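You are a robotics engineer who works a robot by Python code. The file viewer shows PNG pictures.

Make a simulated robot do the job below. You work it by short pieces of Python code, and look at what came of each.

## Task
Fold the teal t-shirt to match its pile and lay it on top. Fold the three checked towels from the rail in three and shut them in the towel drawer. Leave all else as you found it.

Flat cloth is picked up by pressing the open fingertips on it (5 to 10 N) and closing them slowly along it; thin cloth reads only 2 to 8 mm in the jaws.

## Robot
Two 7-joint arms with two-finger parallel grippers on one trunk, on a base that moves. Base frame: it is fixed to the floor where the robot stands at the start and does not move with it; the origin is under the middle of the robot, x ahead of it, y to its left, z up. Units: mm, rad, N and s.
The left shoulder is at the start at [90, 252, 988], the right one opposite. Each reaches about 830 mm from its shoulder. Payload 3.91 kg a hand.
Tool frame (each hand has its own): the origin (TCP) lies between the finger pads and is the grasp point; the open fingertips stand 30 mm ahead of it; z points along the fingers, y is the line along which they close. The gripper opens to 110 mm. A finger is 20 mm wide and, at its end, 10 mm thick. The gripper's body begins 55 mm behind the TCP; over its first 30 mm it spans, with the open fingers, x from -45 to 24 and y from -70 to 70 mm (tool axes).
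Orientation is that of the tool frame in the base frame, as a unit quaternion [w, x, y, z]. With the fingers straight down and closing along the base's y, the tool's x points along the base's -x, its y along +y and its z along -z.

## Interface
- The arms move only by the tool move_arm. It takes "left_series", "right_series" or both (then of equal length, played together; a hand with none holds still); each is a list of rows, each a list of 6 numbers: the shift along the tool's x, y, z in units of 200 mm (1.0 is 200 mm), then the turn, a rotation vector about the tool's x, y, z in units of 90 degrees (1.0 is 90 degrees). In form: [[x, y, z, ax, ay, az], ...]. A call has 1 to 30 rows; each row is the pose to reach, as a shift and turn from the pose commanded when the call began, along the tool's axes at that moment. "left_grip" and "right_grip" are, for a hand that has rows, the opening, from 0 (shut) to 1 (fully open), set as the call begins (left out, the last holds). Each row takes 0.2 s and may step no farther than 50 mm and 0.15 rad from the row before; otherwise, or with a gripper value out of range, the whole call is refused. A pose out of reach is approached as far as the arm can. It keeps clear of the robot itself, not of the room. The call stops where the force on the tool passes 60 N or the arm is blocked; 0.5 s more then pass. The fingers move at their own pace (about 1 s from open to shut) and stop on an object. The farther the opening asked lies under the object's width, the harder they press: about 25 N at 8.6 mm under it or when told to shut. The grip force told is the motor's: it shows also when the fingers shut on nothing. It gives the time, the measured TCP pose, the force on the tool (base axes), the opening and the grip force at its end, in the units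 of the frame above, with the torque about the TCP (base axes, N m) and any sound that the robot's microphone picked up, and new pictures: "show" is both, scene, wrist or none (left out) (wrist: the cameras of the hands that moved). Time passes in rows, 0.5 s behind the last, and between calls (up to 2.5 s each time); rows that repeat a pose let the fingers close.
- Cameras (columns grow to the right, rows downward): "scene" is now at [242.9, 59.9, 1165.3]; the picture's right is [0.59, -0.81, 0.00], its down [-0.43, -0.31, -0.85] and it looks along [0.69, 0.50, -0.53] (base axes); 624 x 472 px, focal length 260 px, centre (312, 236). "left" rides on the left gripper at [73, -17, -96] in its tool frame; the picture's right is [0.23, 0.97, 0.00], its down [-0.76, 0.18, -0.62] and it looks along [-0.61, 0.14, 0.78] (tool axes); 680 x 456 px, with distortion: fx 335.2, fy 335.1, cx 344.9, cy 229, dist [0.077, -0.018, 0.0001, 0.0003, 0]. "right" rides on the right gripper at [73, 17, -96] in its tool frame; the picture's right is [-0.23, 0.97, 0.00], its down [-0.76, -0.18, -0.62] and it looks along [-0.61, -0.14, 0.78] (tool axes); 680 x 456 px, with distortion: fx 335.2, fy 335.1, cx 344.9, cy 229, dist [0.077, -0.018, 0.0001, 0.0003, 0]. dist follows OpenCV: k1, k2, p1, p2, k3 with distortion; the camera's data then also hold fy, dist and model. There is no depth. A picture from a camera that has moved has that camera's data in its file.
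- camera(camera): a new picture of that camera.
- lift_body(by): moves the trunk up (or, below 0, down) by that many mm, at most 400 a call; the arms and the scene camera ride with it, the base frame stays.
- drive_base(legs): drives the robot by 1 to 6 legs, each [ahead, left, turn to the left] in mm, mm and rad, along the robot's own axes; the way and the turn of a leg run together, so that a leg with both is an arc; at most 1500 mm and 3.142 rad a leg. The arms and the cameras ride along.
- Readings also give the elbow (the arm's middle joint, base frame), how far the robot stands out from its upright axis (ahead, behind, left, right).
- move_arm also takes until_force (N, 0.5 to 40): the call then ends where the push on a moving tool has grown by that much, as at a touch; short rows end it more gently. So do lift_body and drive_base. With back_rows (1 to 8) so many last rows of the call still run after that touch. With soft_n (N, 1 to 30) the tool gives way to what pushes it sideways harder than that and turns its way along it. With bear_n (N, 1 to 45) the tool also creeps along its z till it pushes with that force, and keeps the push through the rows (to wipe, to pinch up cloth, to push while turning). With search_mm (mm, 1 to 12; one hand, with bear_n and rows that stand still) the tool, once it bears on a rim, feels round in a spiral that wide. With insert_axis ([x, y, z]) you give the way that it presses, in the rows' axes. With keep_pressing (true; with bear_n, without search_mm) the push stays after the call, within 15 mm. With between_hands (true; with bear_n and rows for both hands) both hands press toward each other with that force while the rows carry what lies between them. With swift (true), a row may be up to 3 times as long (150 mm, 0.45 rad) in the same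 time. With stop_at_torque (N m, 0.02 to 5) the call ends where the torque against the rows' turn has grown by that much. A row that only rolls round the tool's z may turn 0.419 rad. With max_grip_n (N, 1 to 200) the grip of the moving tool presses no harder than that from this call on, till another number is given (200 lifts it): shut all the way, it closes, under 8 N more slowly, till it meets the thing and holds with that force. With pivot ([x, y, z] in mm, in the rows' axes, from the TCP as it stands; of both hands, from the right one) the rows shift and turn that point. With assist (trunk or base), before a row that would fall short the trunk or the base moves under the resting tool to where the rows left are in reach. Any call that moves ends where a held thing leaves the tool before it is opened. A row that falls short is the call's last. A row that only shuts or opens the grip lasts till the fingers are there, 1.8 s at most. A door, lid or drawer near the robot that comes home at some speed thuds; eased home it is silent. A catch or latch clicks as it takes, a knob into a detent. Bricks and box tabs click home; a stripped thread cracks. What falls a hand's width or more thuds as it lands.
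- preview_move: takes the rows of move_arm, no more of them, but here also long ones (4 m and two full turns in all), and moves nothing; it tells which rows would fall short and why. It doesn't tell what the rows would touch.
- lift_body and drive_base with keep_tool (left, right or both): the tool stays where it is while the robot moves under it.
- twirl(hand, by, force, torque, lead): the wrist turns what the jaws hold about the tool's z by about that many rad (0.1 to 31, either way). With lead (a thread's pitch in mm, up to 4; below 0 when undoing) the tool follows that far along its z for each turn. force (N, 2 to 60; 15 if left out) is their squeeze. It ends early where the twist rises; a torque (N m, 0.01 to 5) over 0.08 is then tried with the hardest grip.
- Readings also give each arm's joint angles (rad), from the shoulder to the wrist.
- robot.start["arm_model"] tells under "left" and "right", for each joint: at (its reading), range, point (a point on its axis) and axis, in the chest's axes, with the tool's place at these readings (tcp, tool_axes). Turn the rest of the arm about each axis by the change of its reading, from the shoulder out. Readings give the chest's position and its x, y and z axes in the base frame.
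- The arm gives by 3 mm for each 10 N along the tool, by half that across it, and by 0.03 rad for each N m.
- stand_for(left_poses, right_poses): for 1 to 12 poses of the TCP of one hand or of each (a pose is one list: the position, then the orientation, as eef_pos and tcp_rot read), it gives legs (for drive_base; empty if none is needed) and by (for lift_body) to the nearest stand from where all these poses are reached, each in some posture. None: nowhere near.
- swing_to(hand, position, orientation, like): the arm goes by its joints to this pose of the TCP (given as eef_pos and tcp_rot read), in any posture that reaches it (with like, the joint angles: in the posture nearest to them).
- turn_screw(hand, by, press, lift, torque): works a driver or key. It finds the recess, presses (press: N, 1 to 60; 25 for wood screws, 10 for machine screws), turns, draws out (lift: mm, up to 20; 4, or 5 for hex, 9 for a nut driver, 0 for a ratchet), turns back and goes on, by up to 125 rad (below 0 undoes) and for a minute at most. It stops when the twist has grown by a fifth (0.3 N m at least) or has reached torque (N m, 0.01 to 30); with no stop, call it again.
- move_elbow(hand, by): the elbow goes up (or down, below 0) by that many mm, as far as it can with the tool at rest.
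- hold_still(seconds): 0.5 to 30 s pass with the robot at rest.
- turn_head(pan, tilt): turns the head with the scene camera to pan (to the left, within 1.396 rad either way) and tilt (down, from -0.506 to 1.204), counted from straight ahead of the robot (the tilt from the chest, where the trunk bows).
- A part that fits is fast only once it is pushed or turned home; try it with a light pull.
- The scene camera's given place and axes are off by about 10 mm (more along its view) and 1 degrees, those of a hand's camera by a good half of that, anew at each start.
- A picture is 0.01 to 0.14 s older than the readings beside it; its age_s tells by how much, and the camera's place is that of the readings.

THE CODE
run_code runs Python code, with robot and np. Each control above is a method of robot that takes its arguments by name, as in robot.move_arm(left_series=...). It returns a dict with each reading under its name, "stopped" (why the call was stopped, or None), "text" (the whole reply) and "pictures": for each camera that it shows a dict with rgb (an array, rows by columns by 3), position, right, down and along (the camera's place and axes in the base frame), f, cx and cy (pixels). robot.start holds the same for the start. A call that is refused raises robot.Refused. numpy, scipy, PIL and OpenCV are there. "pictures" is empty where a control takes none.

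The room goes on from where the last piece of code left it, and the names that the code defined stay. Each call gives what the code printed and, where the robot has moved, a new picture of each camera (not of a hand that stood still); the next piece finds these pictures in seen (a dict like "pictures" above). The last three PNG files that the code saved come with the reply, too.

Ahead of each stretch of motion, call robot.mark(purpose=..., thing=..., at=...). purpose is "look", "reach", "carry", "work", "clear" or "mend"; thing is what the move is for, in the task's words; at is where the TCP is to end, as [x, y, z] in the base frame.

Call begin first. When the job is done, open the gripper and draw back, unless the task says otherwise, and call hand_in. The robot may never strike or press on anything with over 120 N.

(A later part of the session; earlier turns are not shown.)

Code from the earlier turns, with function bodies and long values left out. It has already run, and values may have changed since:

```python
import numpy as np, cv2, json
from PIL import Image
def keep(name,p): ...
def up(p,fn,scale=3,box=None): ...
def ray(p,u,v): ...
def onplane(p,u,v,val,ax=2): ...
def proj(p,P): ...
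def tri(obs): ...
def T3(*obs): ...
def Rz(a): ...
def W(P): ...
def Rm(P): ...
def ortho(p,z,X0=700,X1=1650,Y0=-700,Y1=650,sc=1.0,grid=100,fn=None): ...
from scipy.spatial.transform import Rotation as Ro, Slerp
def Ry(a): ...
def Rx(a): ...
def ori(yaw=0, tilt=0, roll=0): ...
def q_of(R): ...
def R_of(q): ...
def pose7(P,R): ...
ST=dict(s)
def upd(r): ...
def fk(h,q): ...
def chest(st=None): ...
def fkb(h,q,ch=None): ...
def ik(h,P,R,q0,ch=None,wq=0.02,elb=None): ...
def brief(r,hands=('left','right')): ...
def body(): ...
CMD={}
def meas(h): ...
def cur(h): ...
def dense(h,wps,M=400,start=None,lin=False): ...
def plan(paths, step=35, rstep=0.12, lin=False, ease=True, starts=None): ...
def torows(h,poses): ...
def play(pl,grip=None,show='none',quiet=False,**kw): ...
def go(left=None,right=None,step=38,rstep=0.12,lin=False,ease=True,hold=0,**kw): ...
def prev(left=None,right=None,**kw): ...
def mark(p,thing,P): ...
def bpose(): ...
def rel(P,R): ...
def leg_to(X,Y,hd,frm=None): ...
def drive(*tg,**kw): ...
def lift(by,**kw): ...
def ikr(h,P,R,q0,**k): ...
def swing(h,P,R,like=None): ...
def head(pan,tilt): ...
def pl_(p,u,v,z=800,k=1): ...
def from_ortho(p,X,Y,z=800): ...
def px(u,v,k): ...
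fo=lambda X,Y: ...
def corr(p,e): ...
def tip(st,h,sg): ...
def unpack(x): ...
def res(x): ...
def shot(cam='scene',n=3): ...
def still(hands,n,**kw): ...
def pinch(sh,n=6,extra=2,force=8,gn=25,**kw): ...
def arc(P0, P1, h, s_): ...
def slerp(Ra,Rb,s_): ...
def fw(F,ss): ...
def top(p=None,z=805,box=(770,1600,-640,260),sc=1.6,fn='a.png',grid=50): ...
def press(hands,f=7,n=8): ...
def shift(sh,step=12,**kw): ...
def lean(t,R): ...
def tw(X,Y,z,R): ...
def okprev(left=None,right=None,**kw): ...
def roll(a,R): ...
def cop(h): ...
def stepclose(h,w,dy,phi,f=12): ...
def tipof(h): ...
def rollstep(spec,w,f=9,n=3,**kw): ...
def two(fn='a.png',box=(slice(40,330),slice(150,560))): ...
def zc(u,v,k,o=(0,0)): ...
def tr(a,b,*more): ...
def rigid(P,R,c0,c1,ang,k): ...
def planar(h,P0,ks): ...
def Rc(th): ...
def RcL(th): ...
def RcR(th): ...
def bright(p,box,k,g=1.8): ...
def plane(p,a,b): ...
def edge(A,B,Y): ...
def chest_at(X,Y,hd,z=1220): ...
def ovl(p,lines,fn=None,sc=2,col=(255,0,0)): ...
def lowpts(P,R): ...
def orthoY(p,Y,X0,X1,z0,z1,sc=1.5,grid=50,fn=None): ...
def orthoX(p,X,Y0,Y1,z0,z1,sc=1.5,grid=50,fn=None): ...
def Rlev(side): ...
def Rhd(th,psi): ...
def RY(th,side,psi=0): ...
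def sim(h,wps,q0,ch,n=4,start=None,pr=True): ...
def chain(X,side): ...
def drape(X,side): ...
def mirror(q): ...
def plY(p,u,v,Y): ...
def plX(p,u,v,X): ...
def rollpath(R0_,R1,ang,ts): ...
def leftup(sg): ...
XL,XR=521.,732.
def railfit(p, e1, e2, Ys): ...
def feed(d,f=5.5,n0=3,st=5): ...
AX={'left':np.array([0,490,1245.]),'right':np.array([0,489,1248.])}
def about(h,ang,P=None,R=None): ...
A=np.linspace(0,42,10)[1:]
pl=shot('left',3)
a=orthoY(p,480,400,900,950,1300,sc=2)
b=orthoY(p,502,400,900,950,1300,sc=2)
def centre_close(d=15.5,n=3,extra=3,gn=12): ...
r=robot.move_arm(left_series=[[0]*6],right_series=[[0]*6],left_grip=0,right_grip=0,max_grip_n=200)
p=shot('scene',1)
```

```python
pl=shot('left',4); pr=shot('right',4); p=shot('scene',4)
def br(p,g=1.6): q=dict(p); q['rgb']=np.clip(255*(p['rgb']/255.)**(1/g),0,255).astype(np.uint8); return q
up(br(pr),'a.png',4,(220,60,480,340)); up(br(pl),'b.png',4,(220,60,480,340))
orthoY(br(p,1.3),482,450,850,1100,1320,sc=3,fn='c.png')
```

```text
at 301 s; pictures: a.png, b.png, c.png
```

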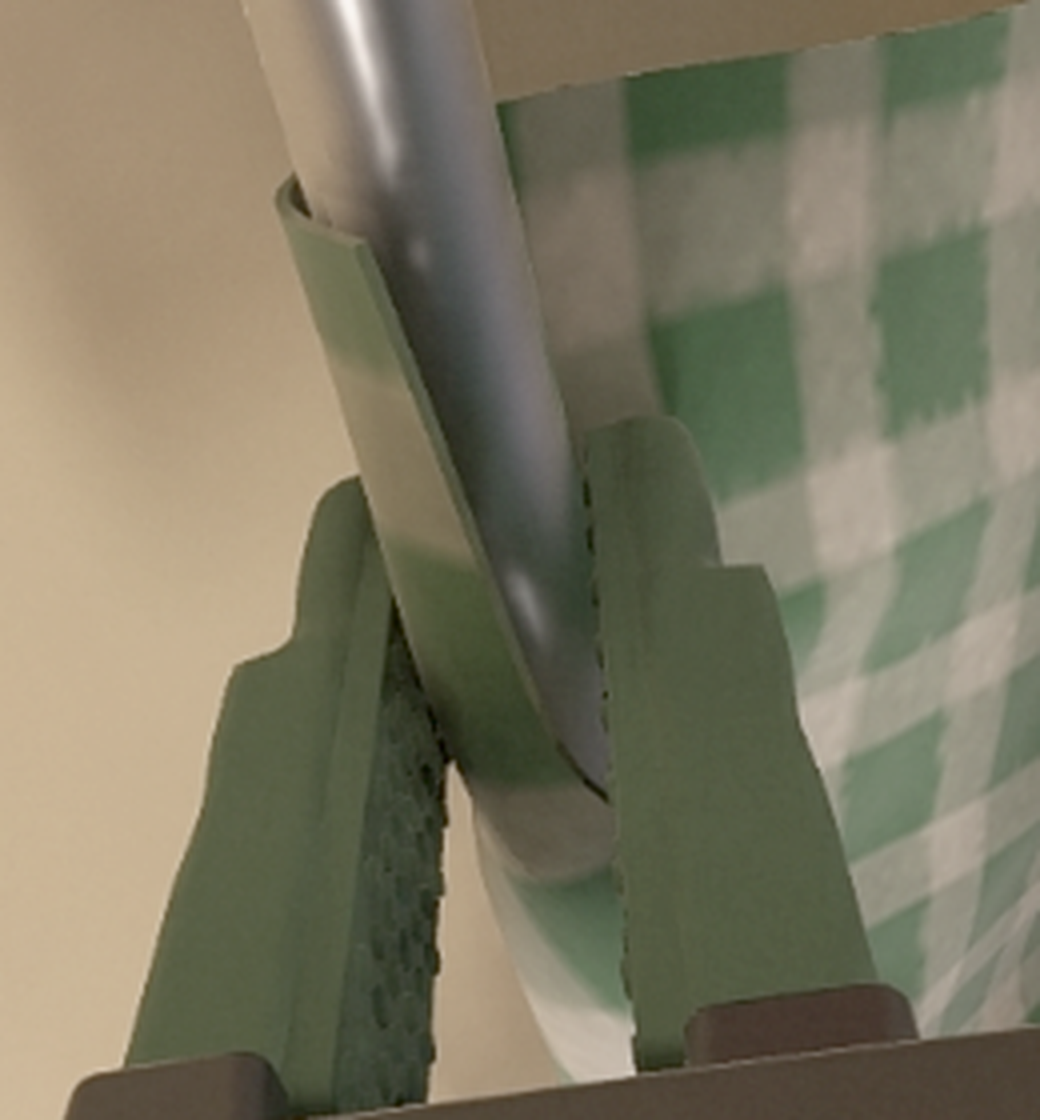

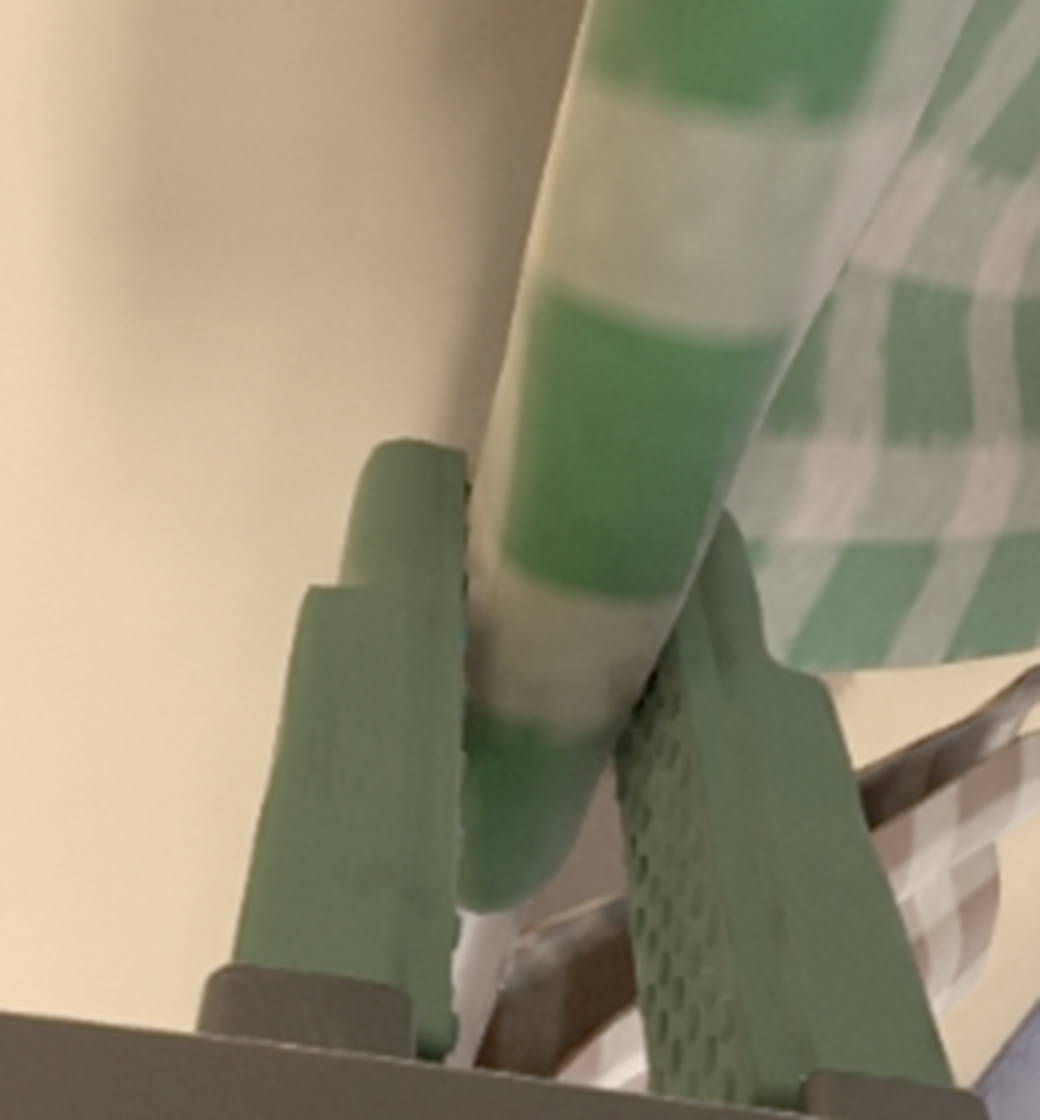

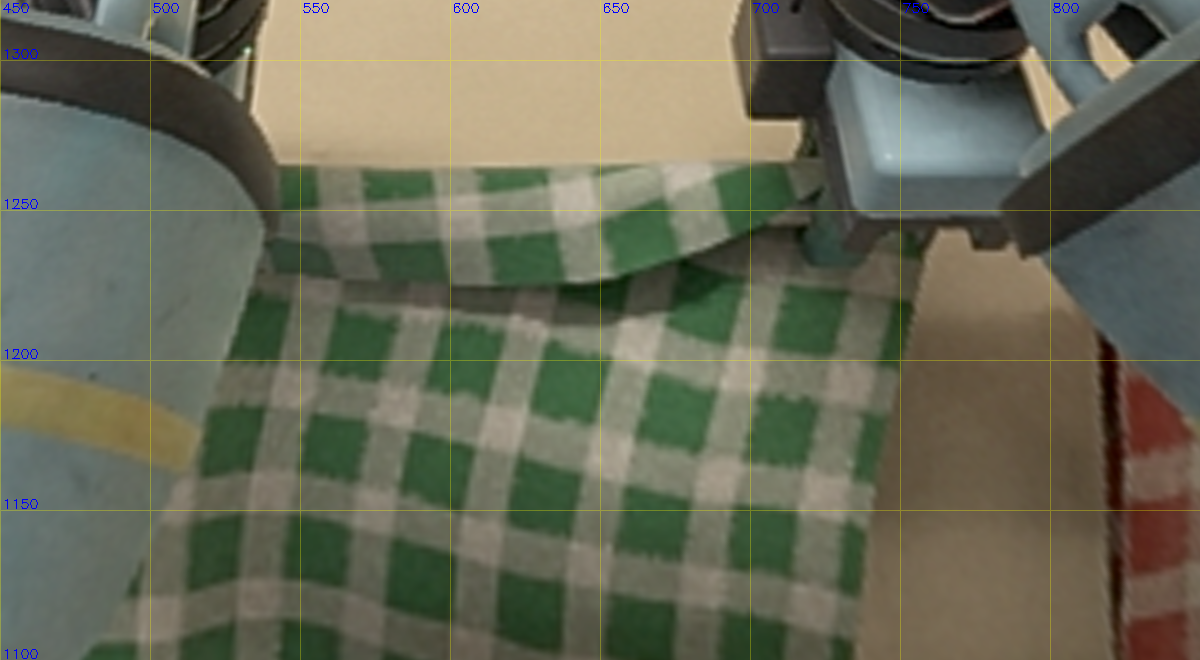

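```python
def slideoff(hands,d=27,st=2.5,dy=0):
    pl={}
    for h in hands:
        P,R=cur(h); n=int(np.ceil((d[h] if isinstance(d,dict) else d)/st)) if not isinstance(d,dict) else int(np.ceil(max(d.values())/st))
        dd=d[h] if isinstance(d,dict) else d
        pl[h]=[(P-R[:,2]*dd*(i+1)/n-R[:,1]*dy*min(1,(i+1)/2),R) for i in range(n)]
    r=play(pl,quiet=True)
    if r['stopped']:
        print('STOP',r['stopped'],[r[h+'_width'] for h in hands])
        r=robot.move_arm(**{h+'_series':[[0]*6] for h in hands},**{h+'_grip':0 for h in hands}); CMD.clear()
    brief(r,hands); return r
mark('mend','green checked towel',meas('left')[0]-27*meas('left')[1][:,2])
slideoff(('left',),dy=1.0)
pl=shot('left',2); up(br(pl),'b.png',3,(200,40,520,340))
```

```text
t 303.9 stopped: None
  left room [ 520.3  456.9 1270.6] F [ 0.2 -2.   5.3] w 5.0 g 15.7 q [ 1.69 -0.27 -0.18  1.42 -0.18 -1.93  1.81] elb [ 443.  183. 1128.]
  ! left joints allow a turn about the tool's z of: [5.585, -0.349]
  ! stops so far: 1
at 304 s; pictures: scene, left, b.png
```

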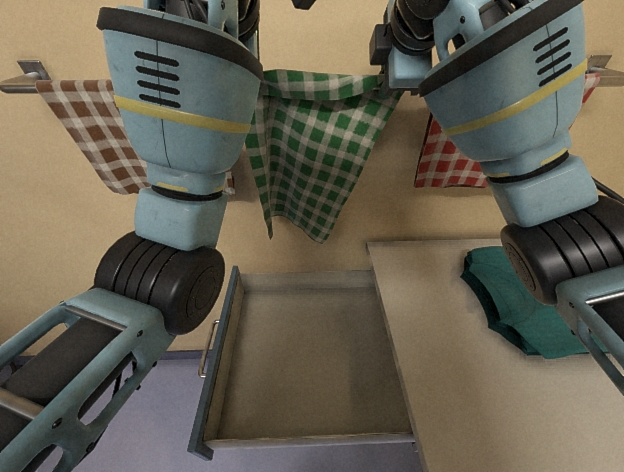

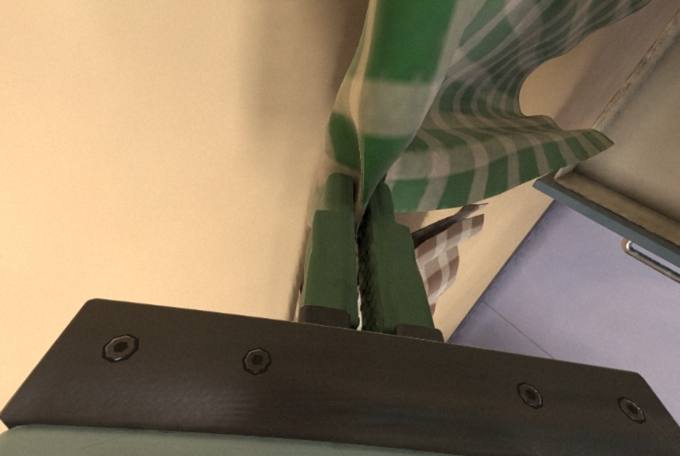

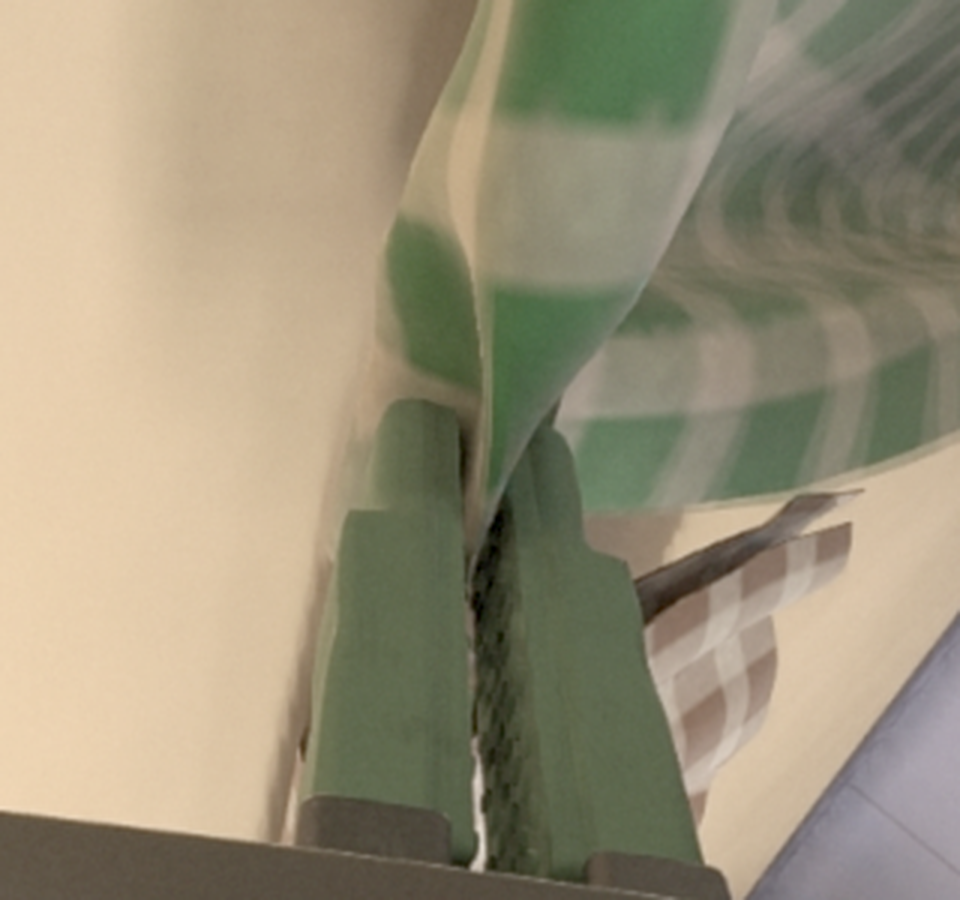

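```python
slideoff(('right',),d=28,dy=1.0)
print(ST['left_width'],ST['left_contact_force'])
pr=shot('right',1); pl=shot('left',1); up(br(pr),'a.png',3,(200,40,520,340)); up(br(pl),'b.png',3,(200,40,520,340))
```

```text
t 309.5 stopped: None
  right room [ 731.5  454.5 1275.3] F [ 0.3 -1.7  0.9] w 1.9 g 25.2 q [ 1.81  0.12 -0.56  1.44  0.43 -1.88 -1.03] elb [ 876.  187. 1161.]
  ! right joints allow a turn about the tool's z of: [2.618, -2.269]
  ! stops so far: 1
3.7 [0.9, -2.9, 6.2]
at 310 s; pictures: scene, right, a.png, b.png
```

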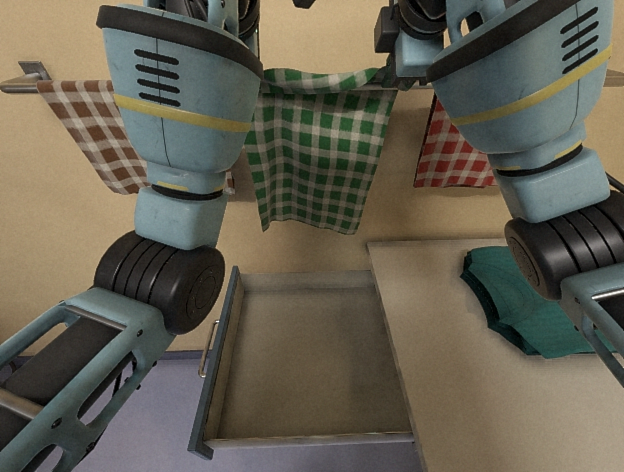

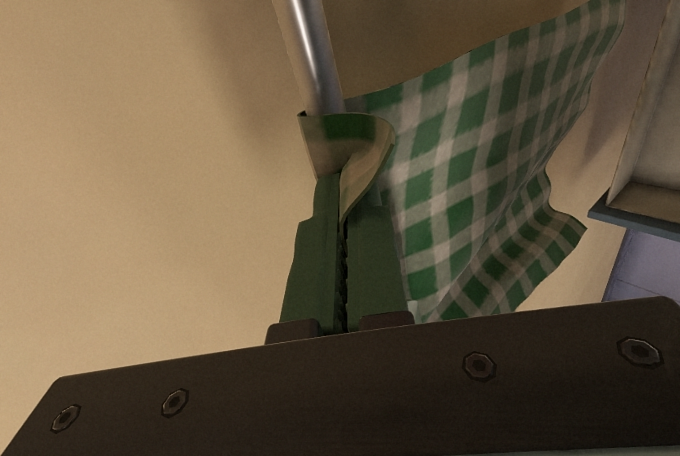

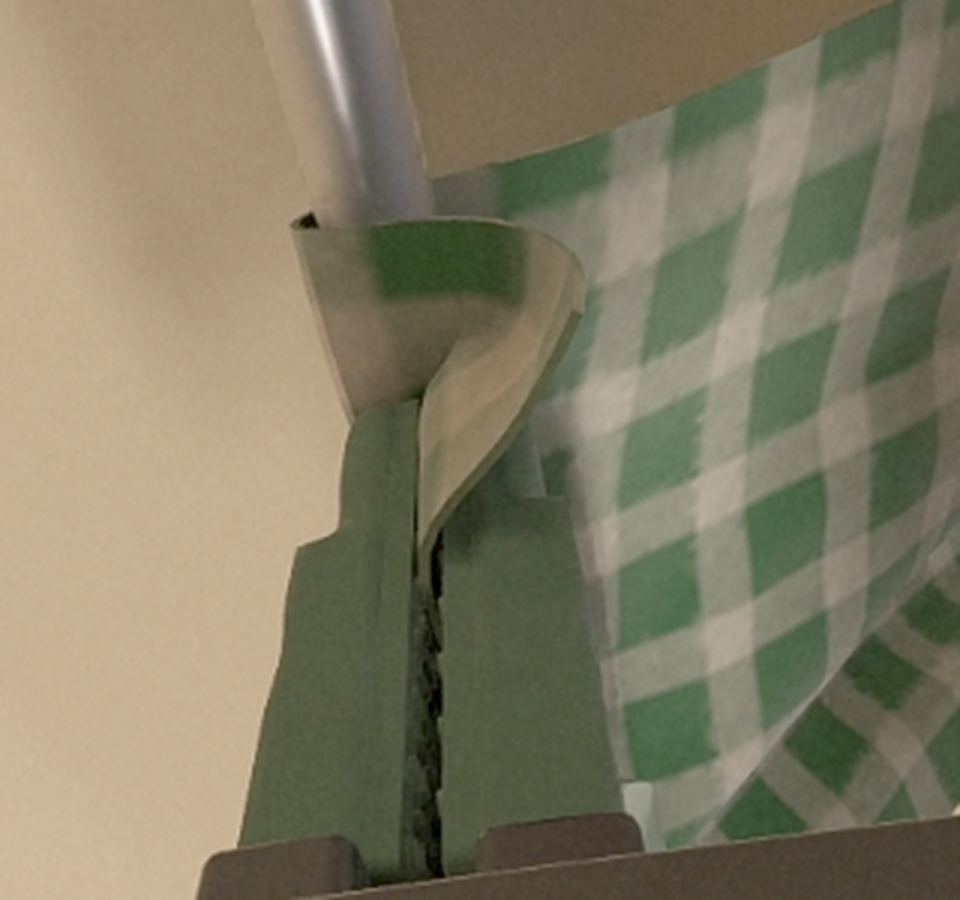

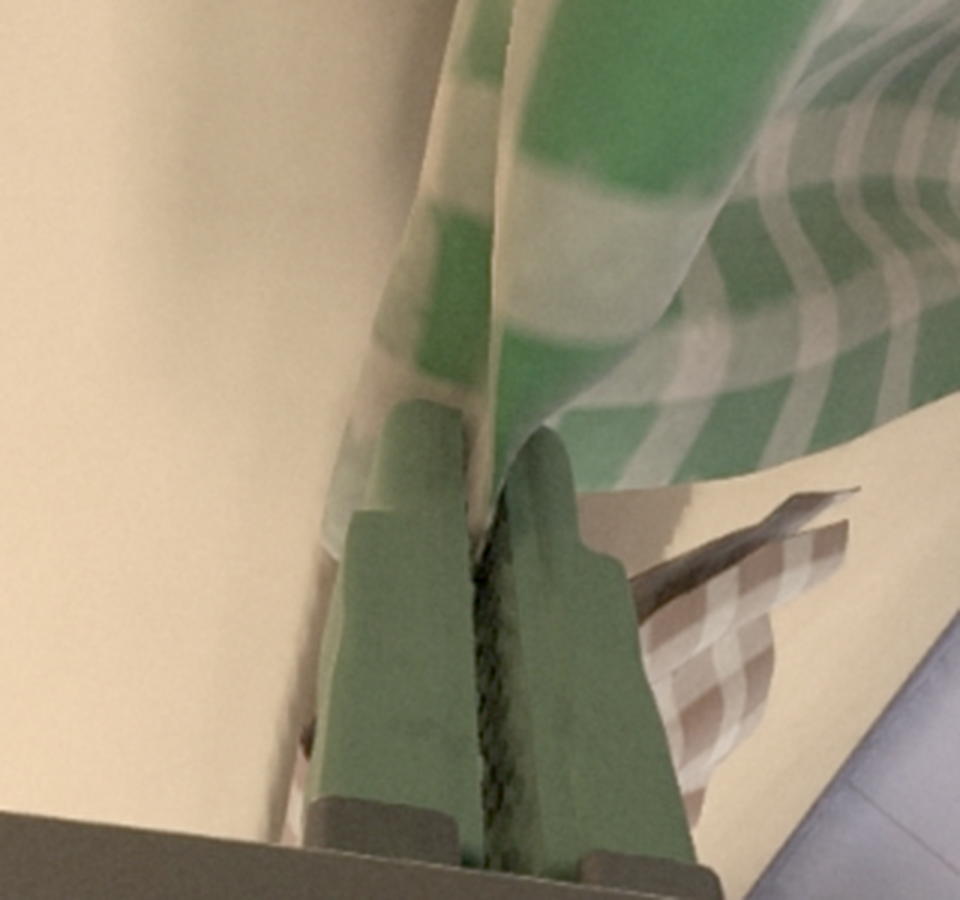

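```python
TL=tipof('left'); TR=tipof('right'); print(TL,TR)
mark('mend','green checked towel',(XL,430,1142))
LW=[tw(XL,458,1256,RY(36,'R')),tw(XL,452,1215,RY(22,'R')),tw(XL,462,1143,RY(0,'R'))]
RW=[tw(XR,452,1250,RY(36,'R')),tw(XR,450,1185,RY(22,'R')),tw(XR,461,1088,RY(0,'R'))]
okprev(left=LW,right=RW)
go(left=LW,right=RW,step=14,rstep=.08)
p=shot('scene',3)
a=orthoY(p,475,400,900,950,1300,sc=2); b=orthoY(p,502,400,900,950,1300,sc=2)
Image.fromarray(np.vstack([a,b])).save('a.png')
```

```text
[ 521.15268718  477.67635429 1252.24719117] [ 731.51972959  476.8098851  1255.25070334]
t 314.5 stopped: None
  left room [ 520.6  431.9 1139.4] F [ 0.3 -0.3  0.1] w 2.6 g 25.0 q [ 0.99 -0.04 -0.51  1.93 -0.52 -1.12  2.1 ] elb [373.  81. 924.]
  right room [ 731.7  432.2 1087.3] F [-0.9  1.4  1.7] w 1.9 g 24.8 q [ 1.1   0.39 -0.81  1.93 -0.41 -1.09 -0.57] elb [956.  75. 957.]
  ! left joints allow a turn about the tool's z of: [6.283, -0.698]
  ! right joints allow a turn about the tool's z of: [1.92, -3.84]
  ! stops so far: 1
at 315 s; pictures: scene, right, left, a.png
```

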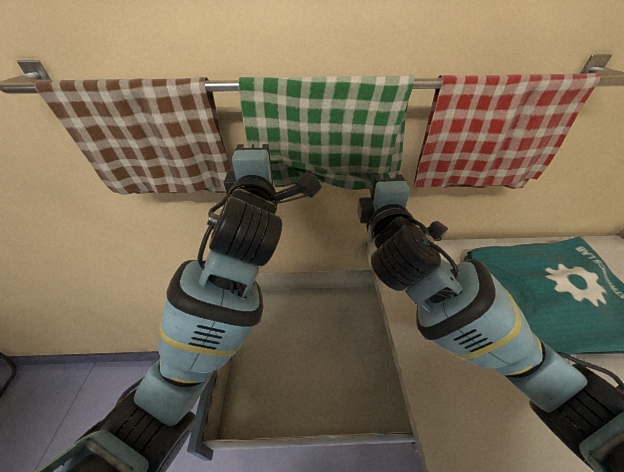

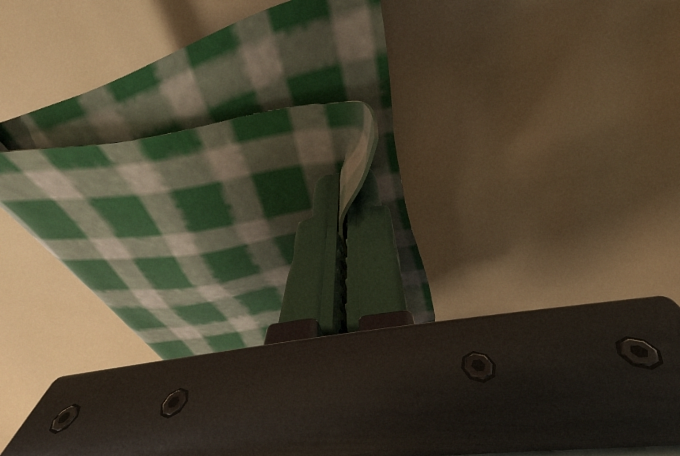

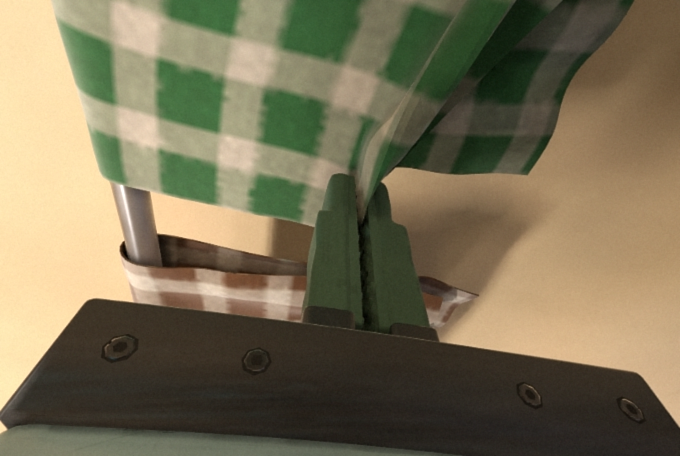

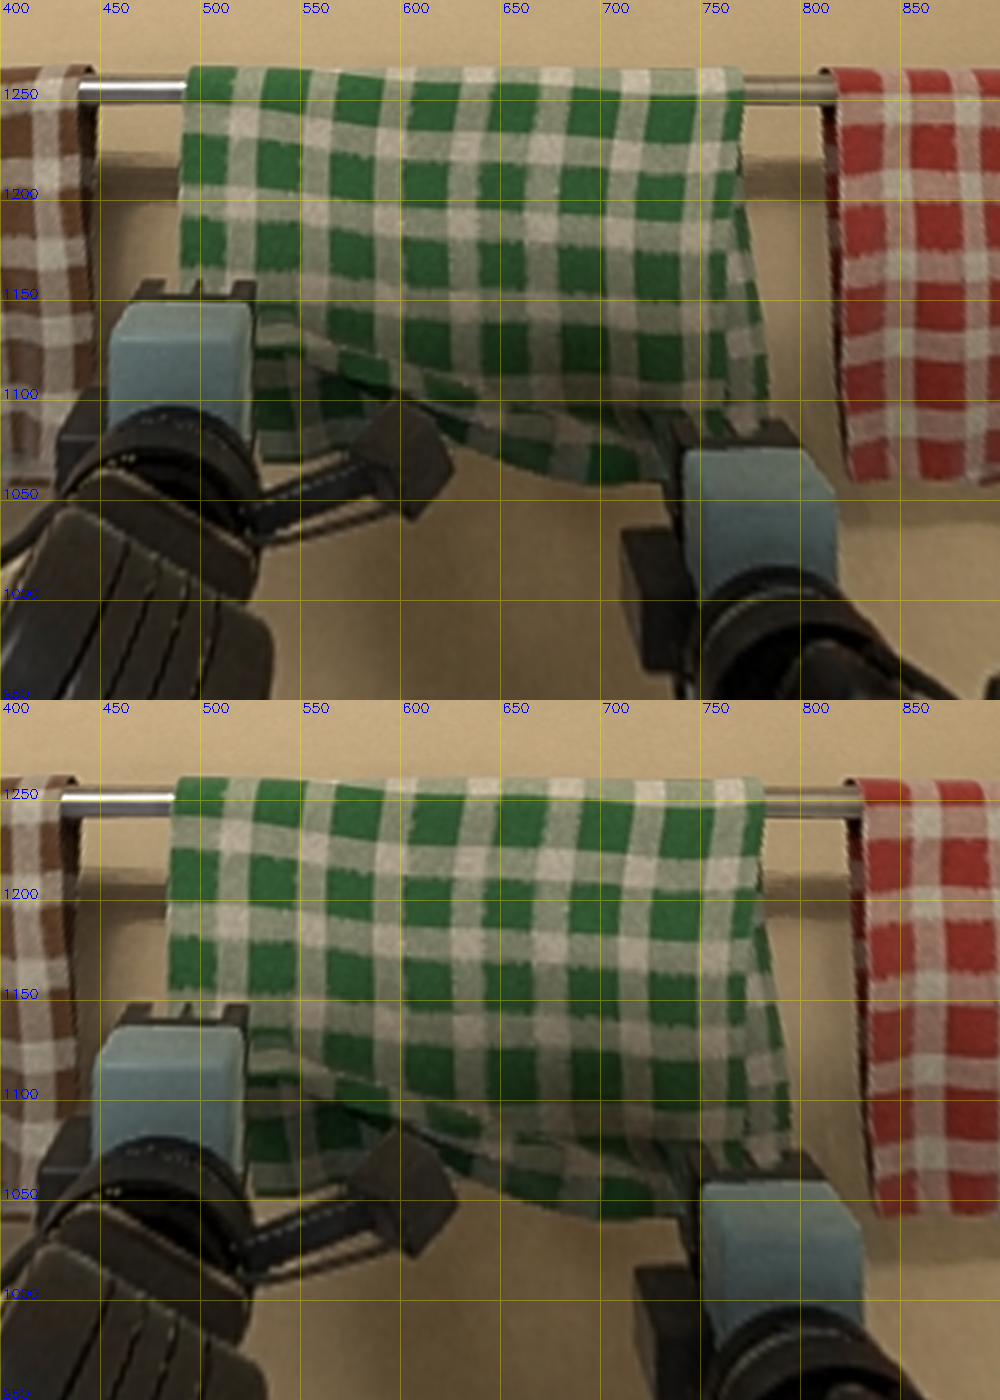

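```python
go(left=[tw(XL,462,1119,RY(0,'R'))],right=[tw(XR,461,1086,RY(0,'R'))],step=8,quiet=True)
still(('left','right'),1,grip=36,quiet=True)
TH_=35
Rf=RY(TH_,'R')
def railpose(h,X,depth,gap,w=50,Rf=Rf):
    # tips 'depth' beyond the rail axis, upper pad 'gap' above its resting place on the cloth
    T=AX[h]+[X,0,0]+Rf[:,2]*depth+Rf[:,1]*(w/2-10-gap); return tw(*T,Rf)
LW=[tw(XL,425,1118,RY(0,'R')),tw(XL,415,1190,RY(15,'R')),railpose('left',XL,-45,8)]
RW=[tw(XR,425,1086,RY(0,'R')),tw(XR,415,1175,RY(15,'R')),railpose('right',XR,-45,8)]
okprev(left=LW,right=RW)
mark('reach','green checked towel',LW[-1][0])
go(left=LW,right=RW,step=22,rstep=.1,grip=50)
p=shot('scene',3); pl=shot('left',3); pr=shot('right',3)
a=orthoY(p,480,400,900,950,1300,sc=2); b=orthoY(p,502,400,900,950,1300,sc=2)
Image.fromarray(np.vstack([a,b])).save('a.png')
```

```text
t 320.5 stopped: None
  left room [ 520.1  424.7 1278.9] F [ 0.2 -0.2  0. ] w 49.6 g 0.1 q [ 1.61 -0.25 -0.26  1.63 -0.2  -1.96  1.83] elb [ 439.  179. 1103.]
  right room [ 731.8  424.9 1284.6] F [-0.3  0.5  0.1] w 49.9 g 0.0 q [ 1.74  0.13 -0.53  1.65  0.35 -1.92 -1.01] elb [ 882.  184. 1139.]
  ! left joints allow a turn about the tool's z of: [5.76, -0.349]
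  ! right joints allow a turn about the tool's z of: [2.094, -2.443]
  ! stops so far: 1
at 322 s; pictures: scene, right, left, a.png
```

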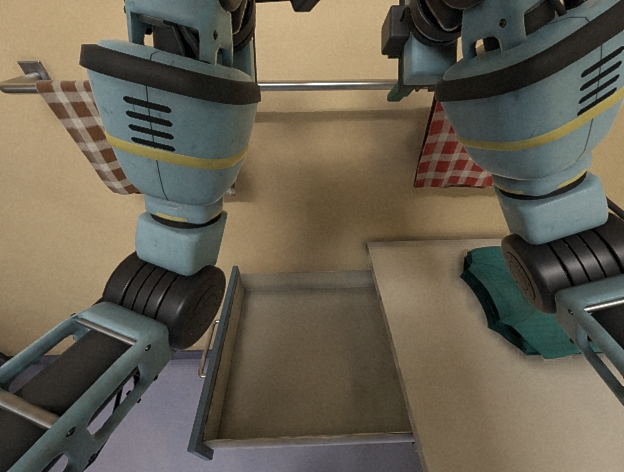

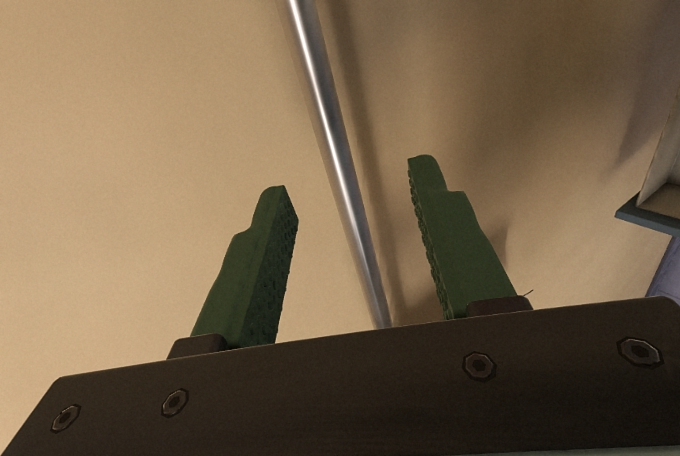

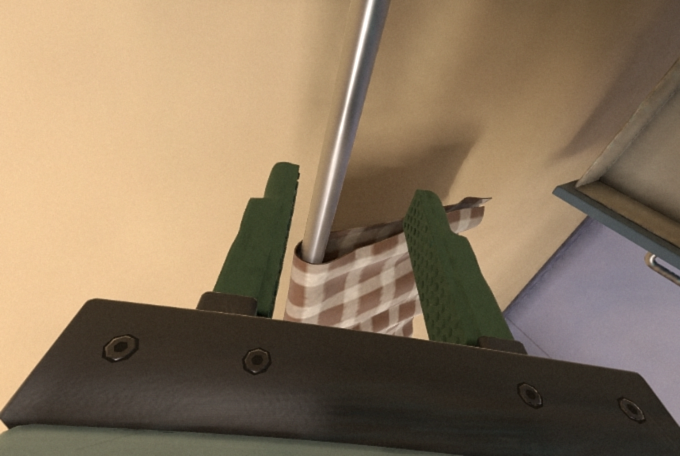

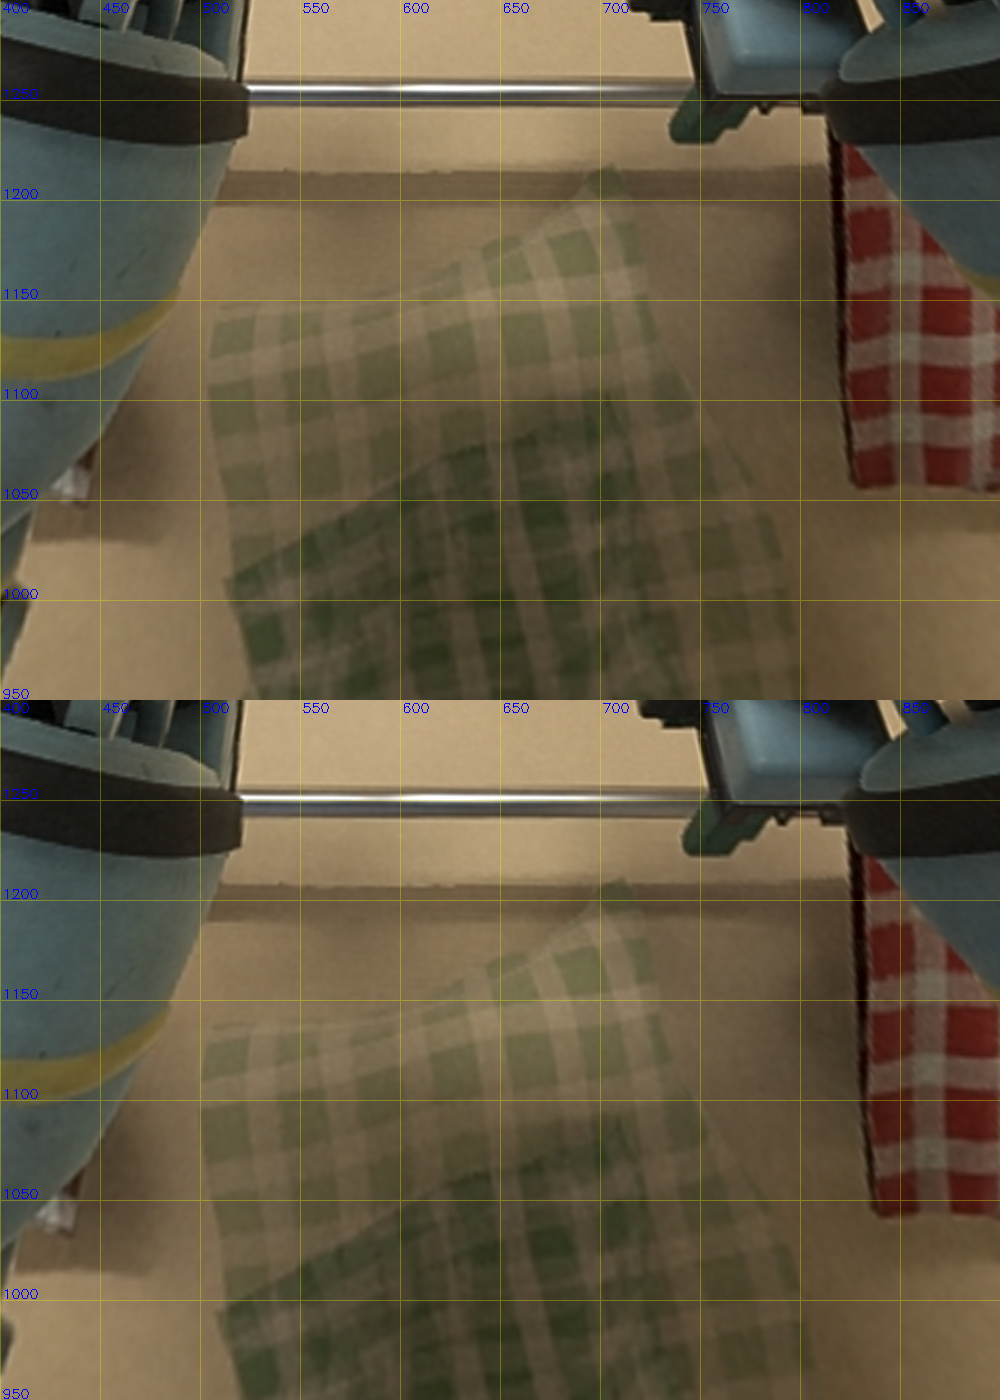

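```python
p=shot('scene',3); pl=shot('left',3); pr=shot('right',3)
up(br(p,1.3),'a.png',2.2); up(br(pl,1.3),'b.png',2); up(br(pr,1.3),'c.png',2)
print(ST.get('sound'), [k for k in ST if 'sound' in k or 'heard' in k])
```

```text
None []
at 323 s; pictures: a.png, b.png, c.png
```

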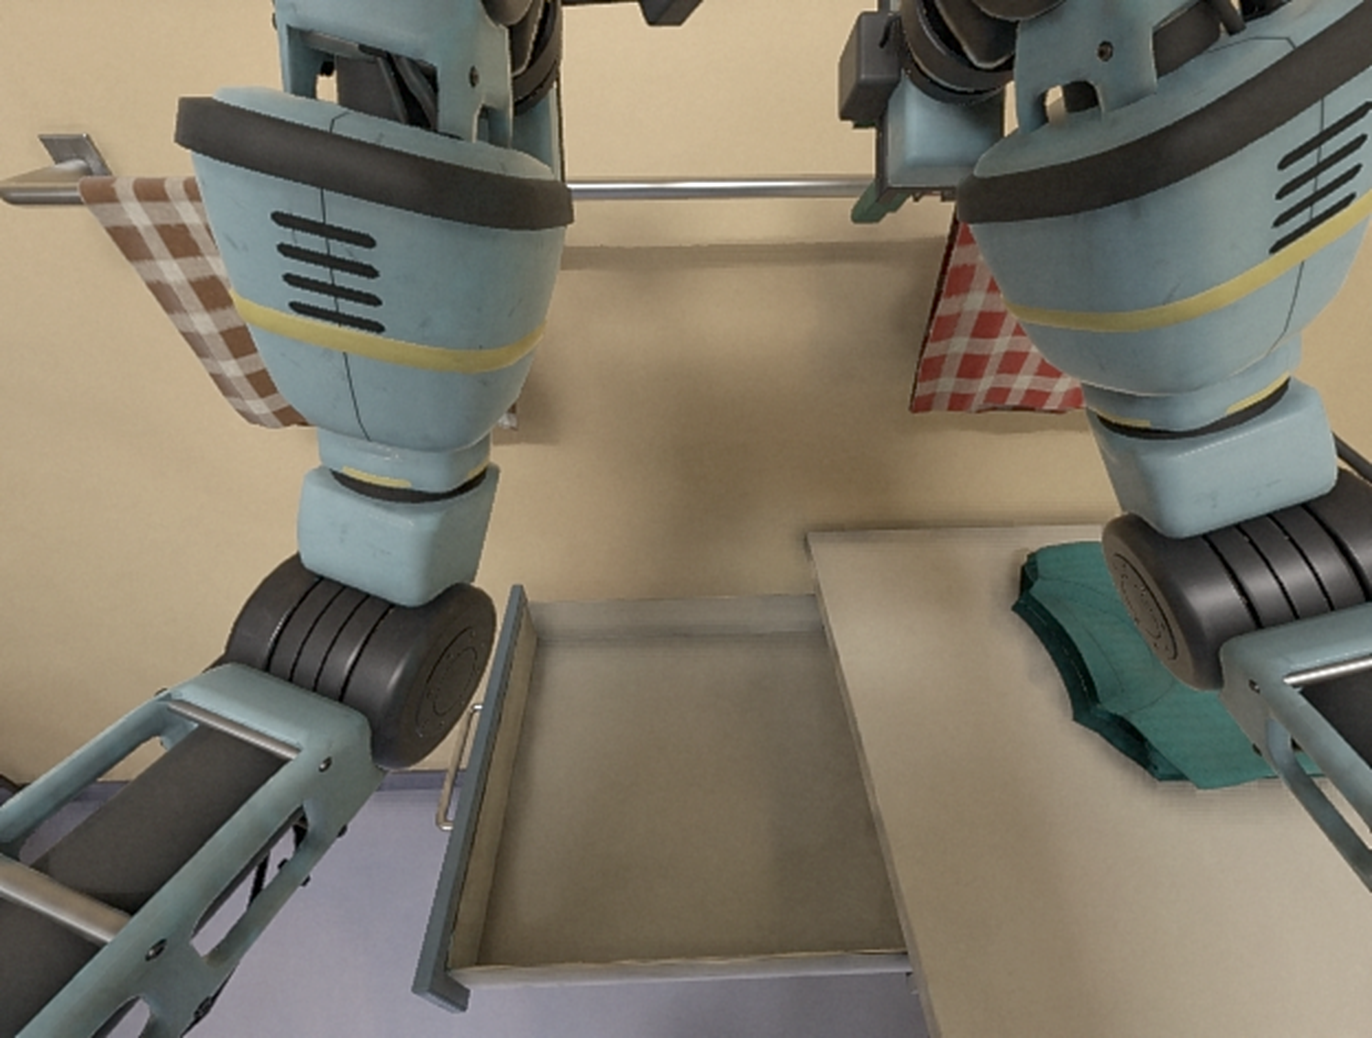

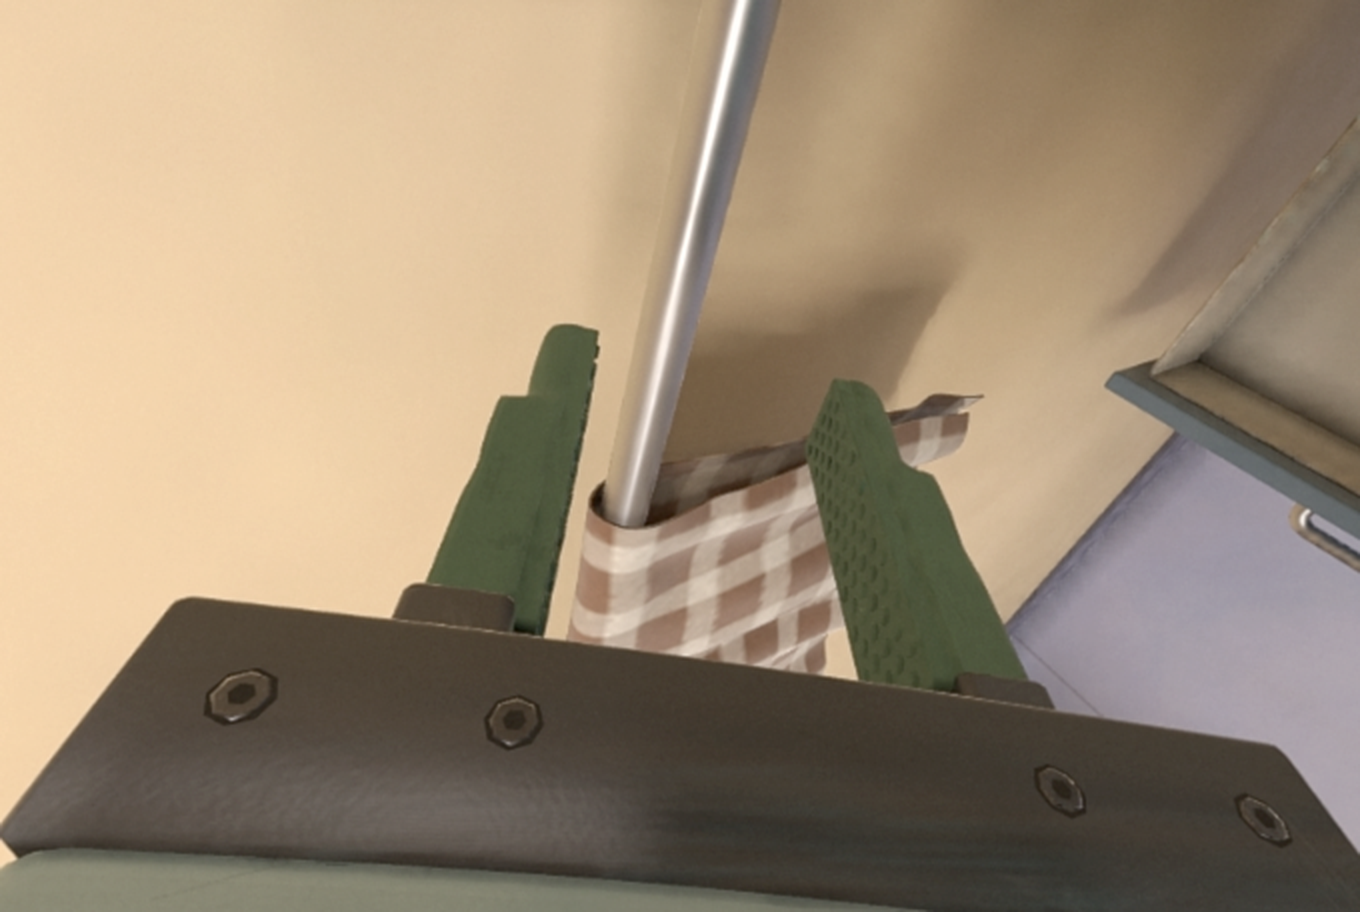

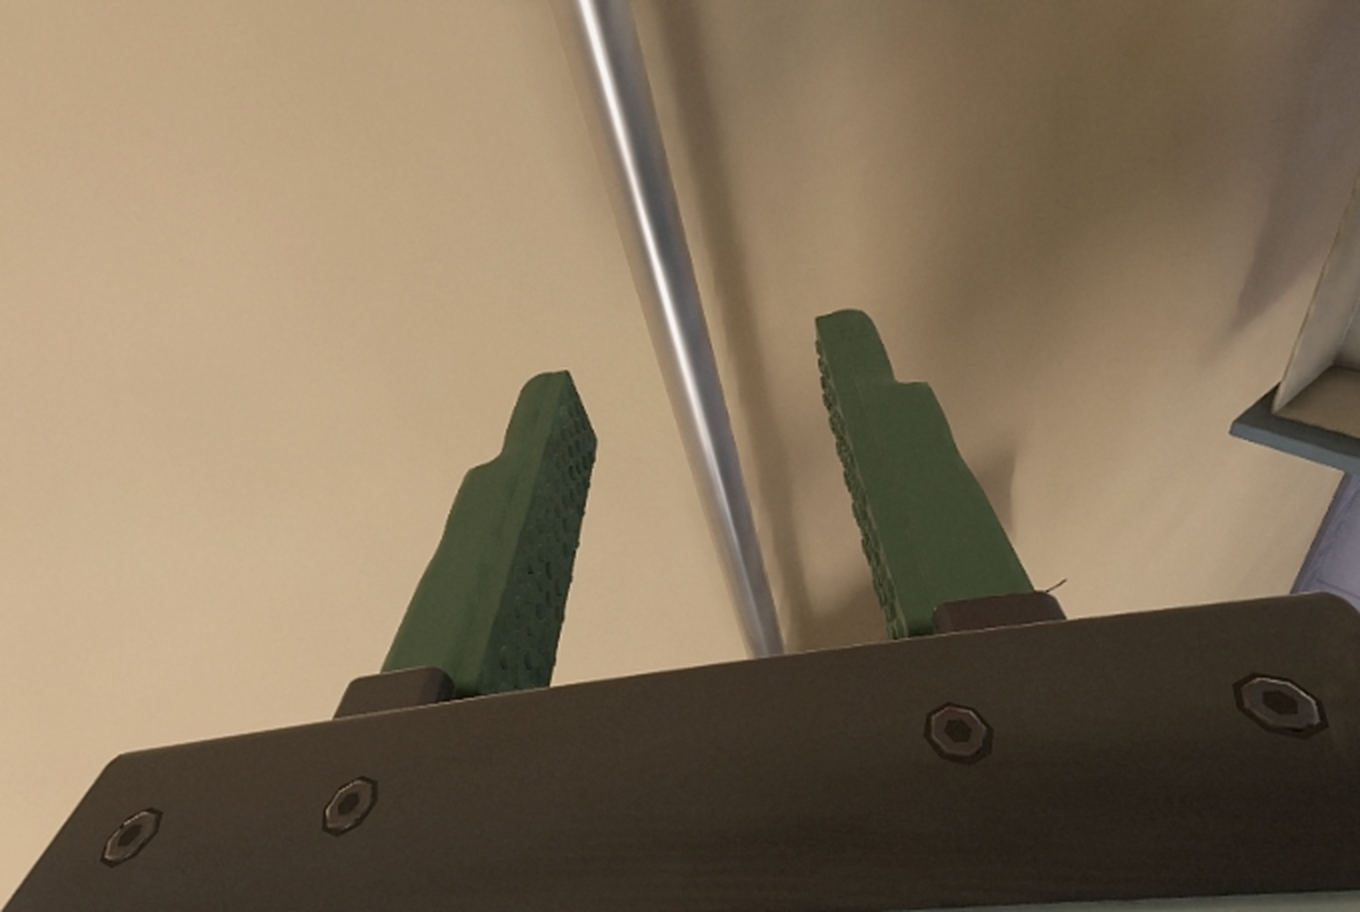

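```python
mark('reach','brown checked towel',(198,455,1260))
b,hd=bpose()
r=drive((b[0]-322,b[1]-4,hd))
p=shot('scene',4); pl=shot('left',3); pr=shot('right',3)
up(br(p,1.2),'a.png',2.2); up(pl,'b.png',2); up(pr,'c.png',2)
```

```text
t 326.3 stopped: None
  left room [ 208.2  421.4 1279.5] F [-0.4 -0.2  0.1] w 49.6 g 0.0 q [ 1.61 -0.25 -0.26  1.63 -0.2  -1.96  1.82] elb [ 127.  177. 1104.]
  right room [ 420.2  421.2 1284.7] F [-0.   0.3  0.5] w 49.9 g 0.0 q [ 1.74  0.13 -0.53  1.65  0.35 -1.92 -1.  ] elb [ 570.  180. 1139.]
  ! stops so far: 1
base room [ 277. -193.    0.] 1.537 chest [ 278. -159. 1190.] pitch 21.8 out [660.0, 280.0, 320.0, 350.0] [-442.0, 73.0] [0.002, 0.752]
at 326 s; pictures: scene, right, left, a.png, b.png, c.png
```

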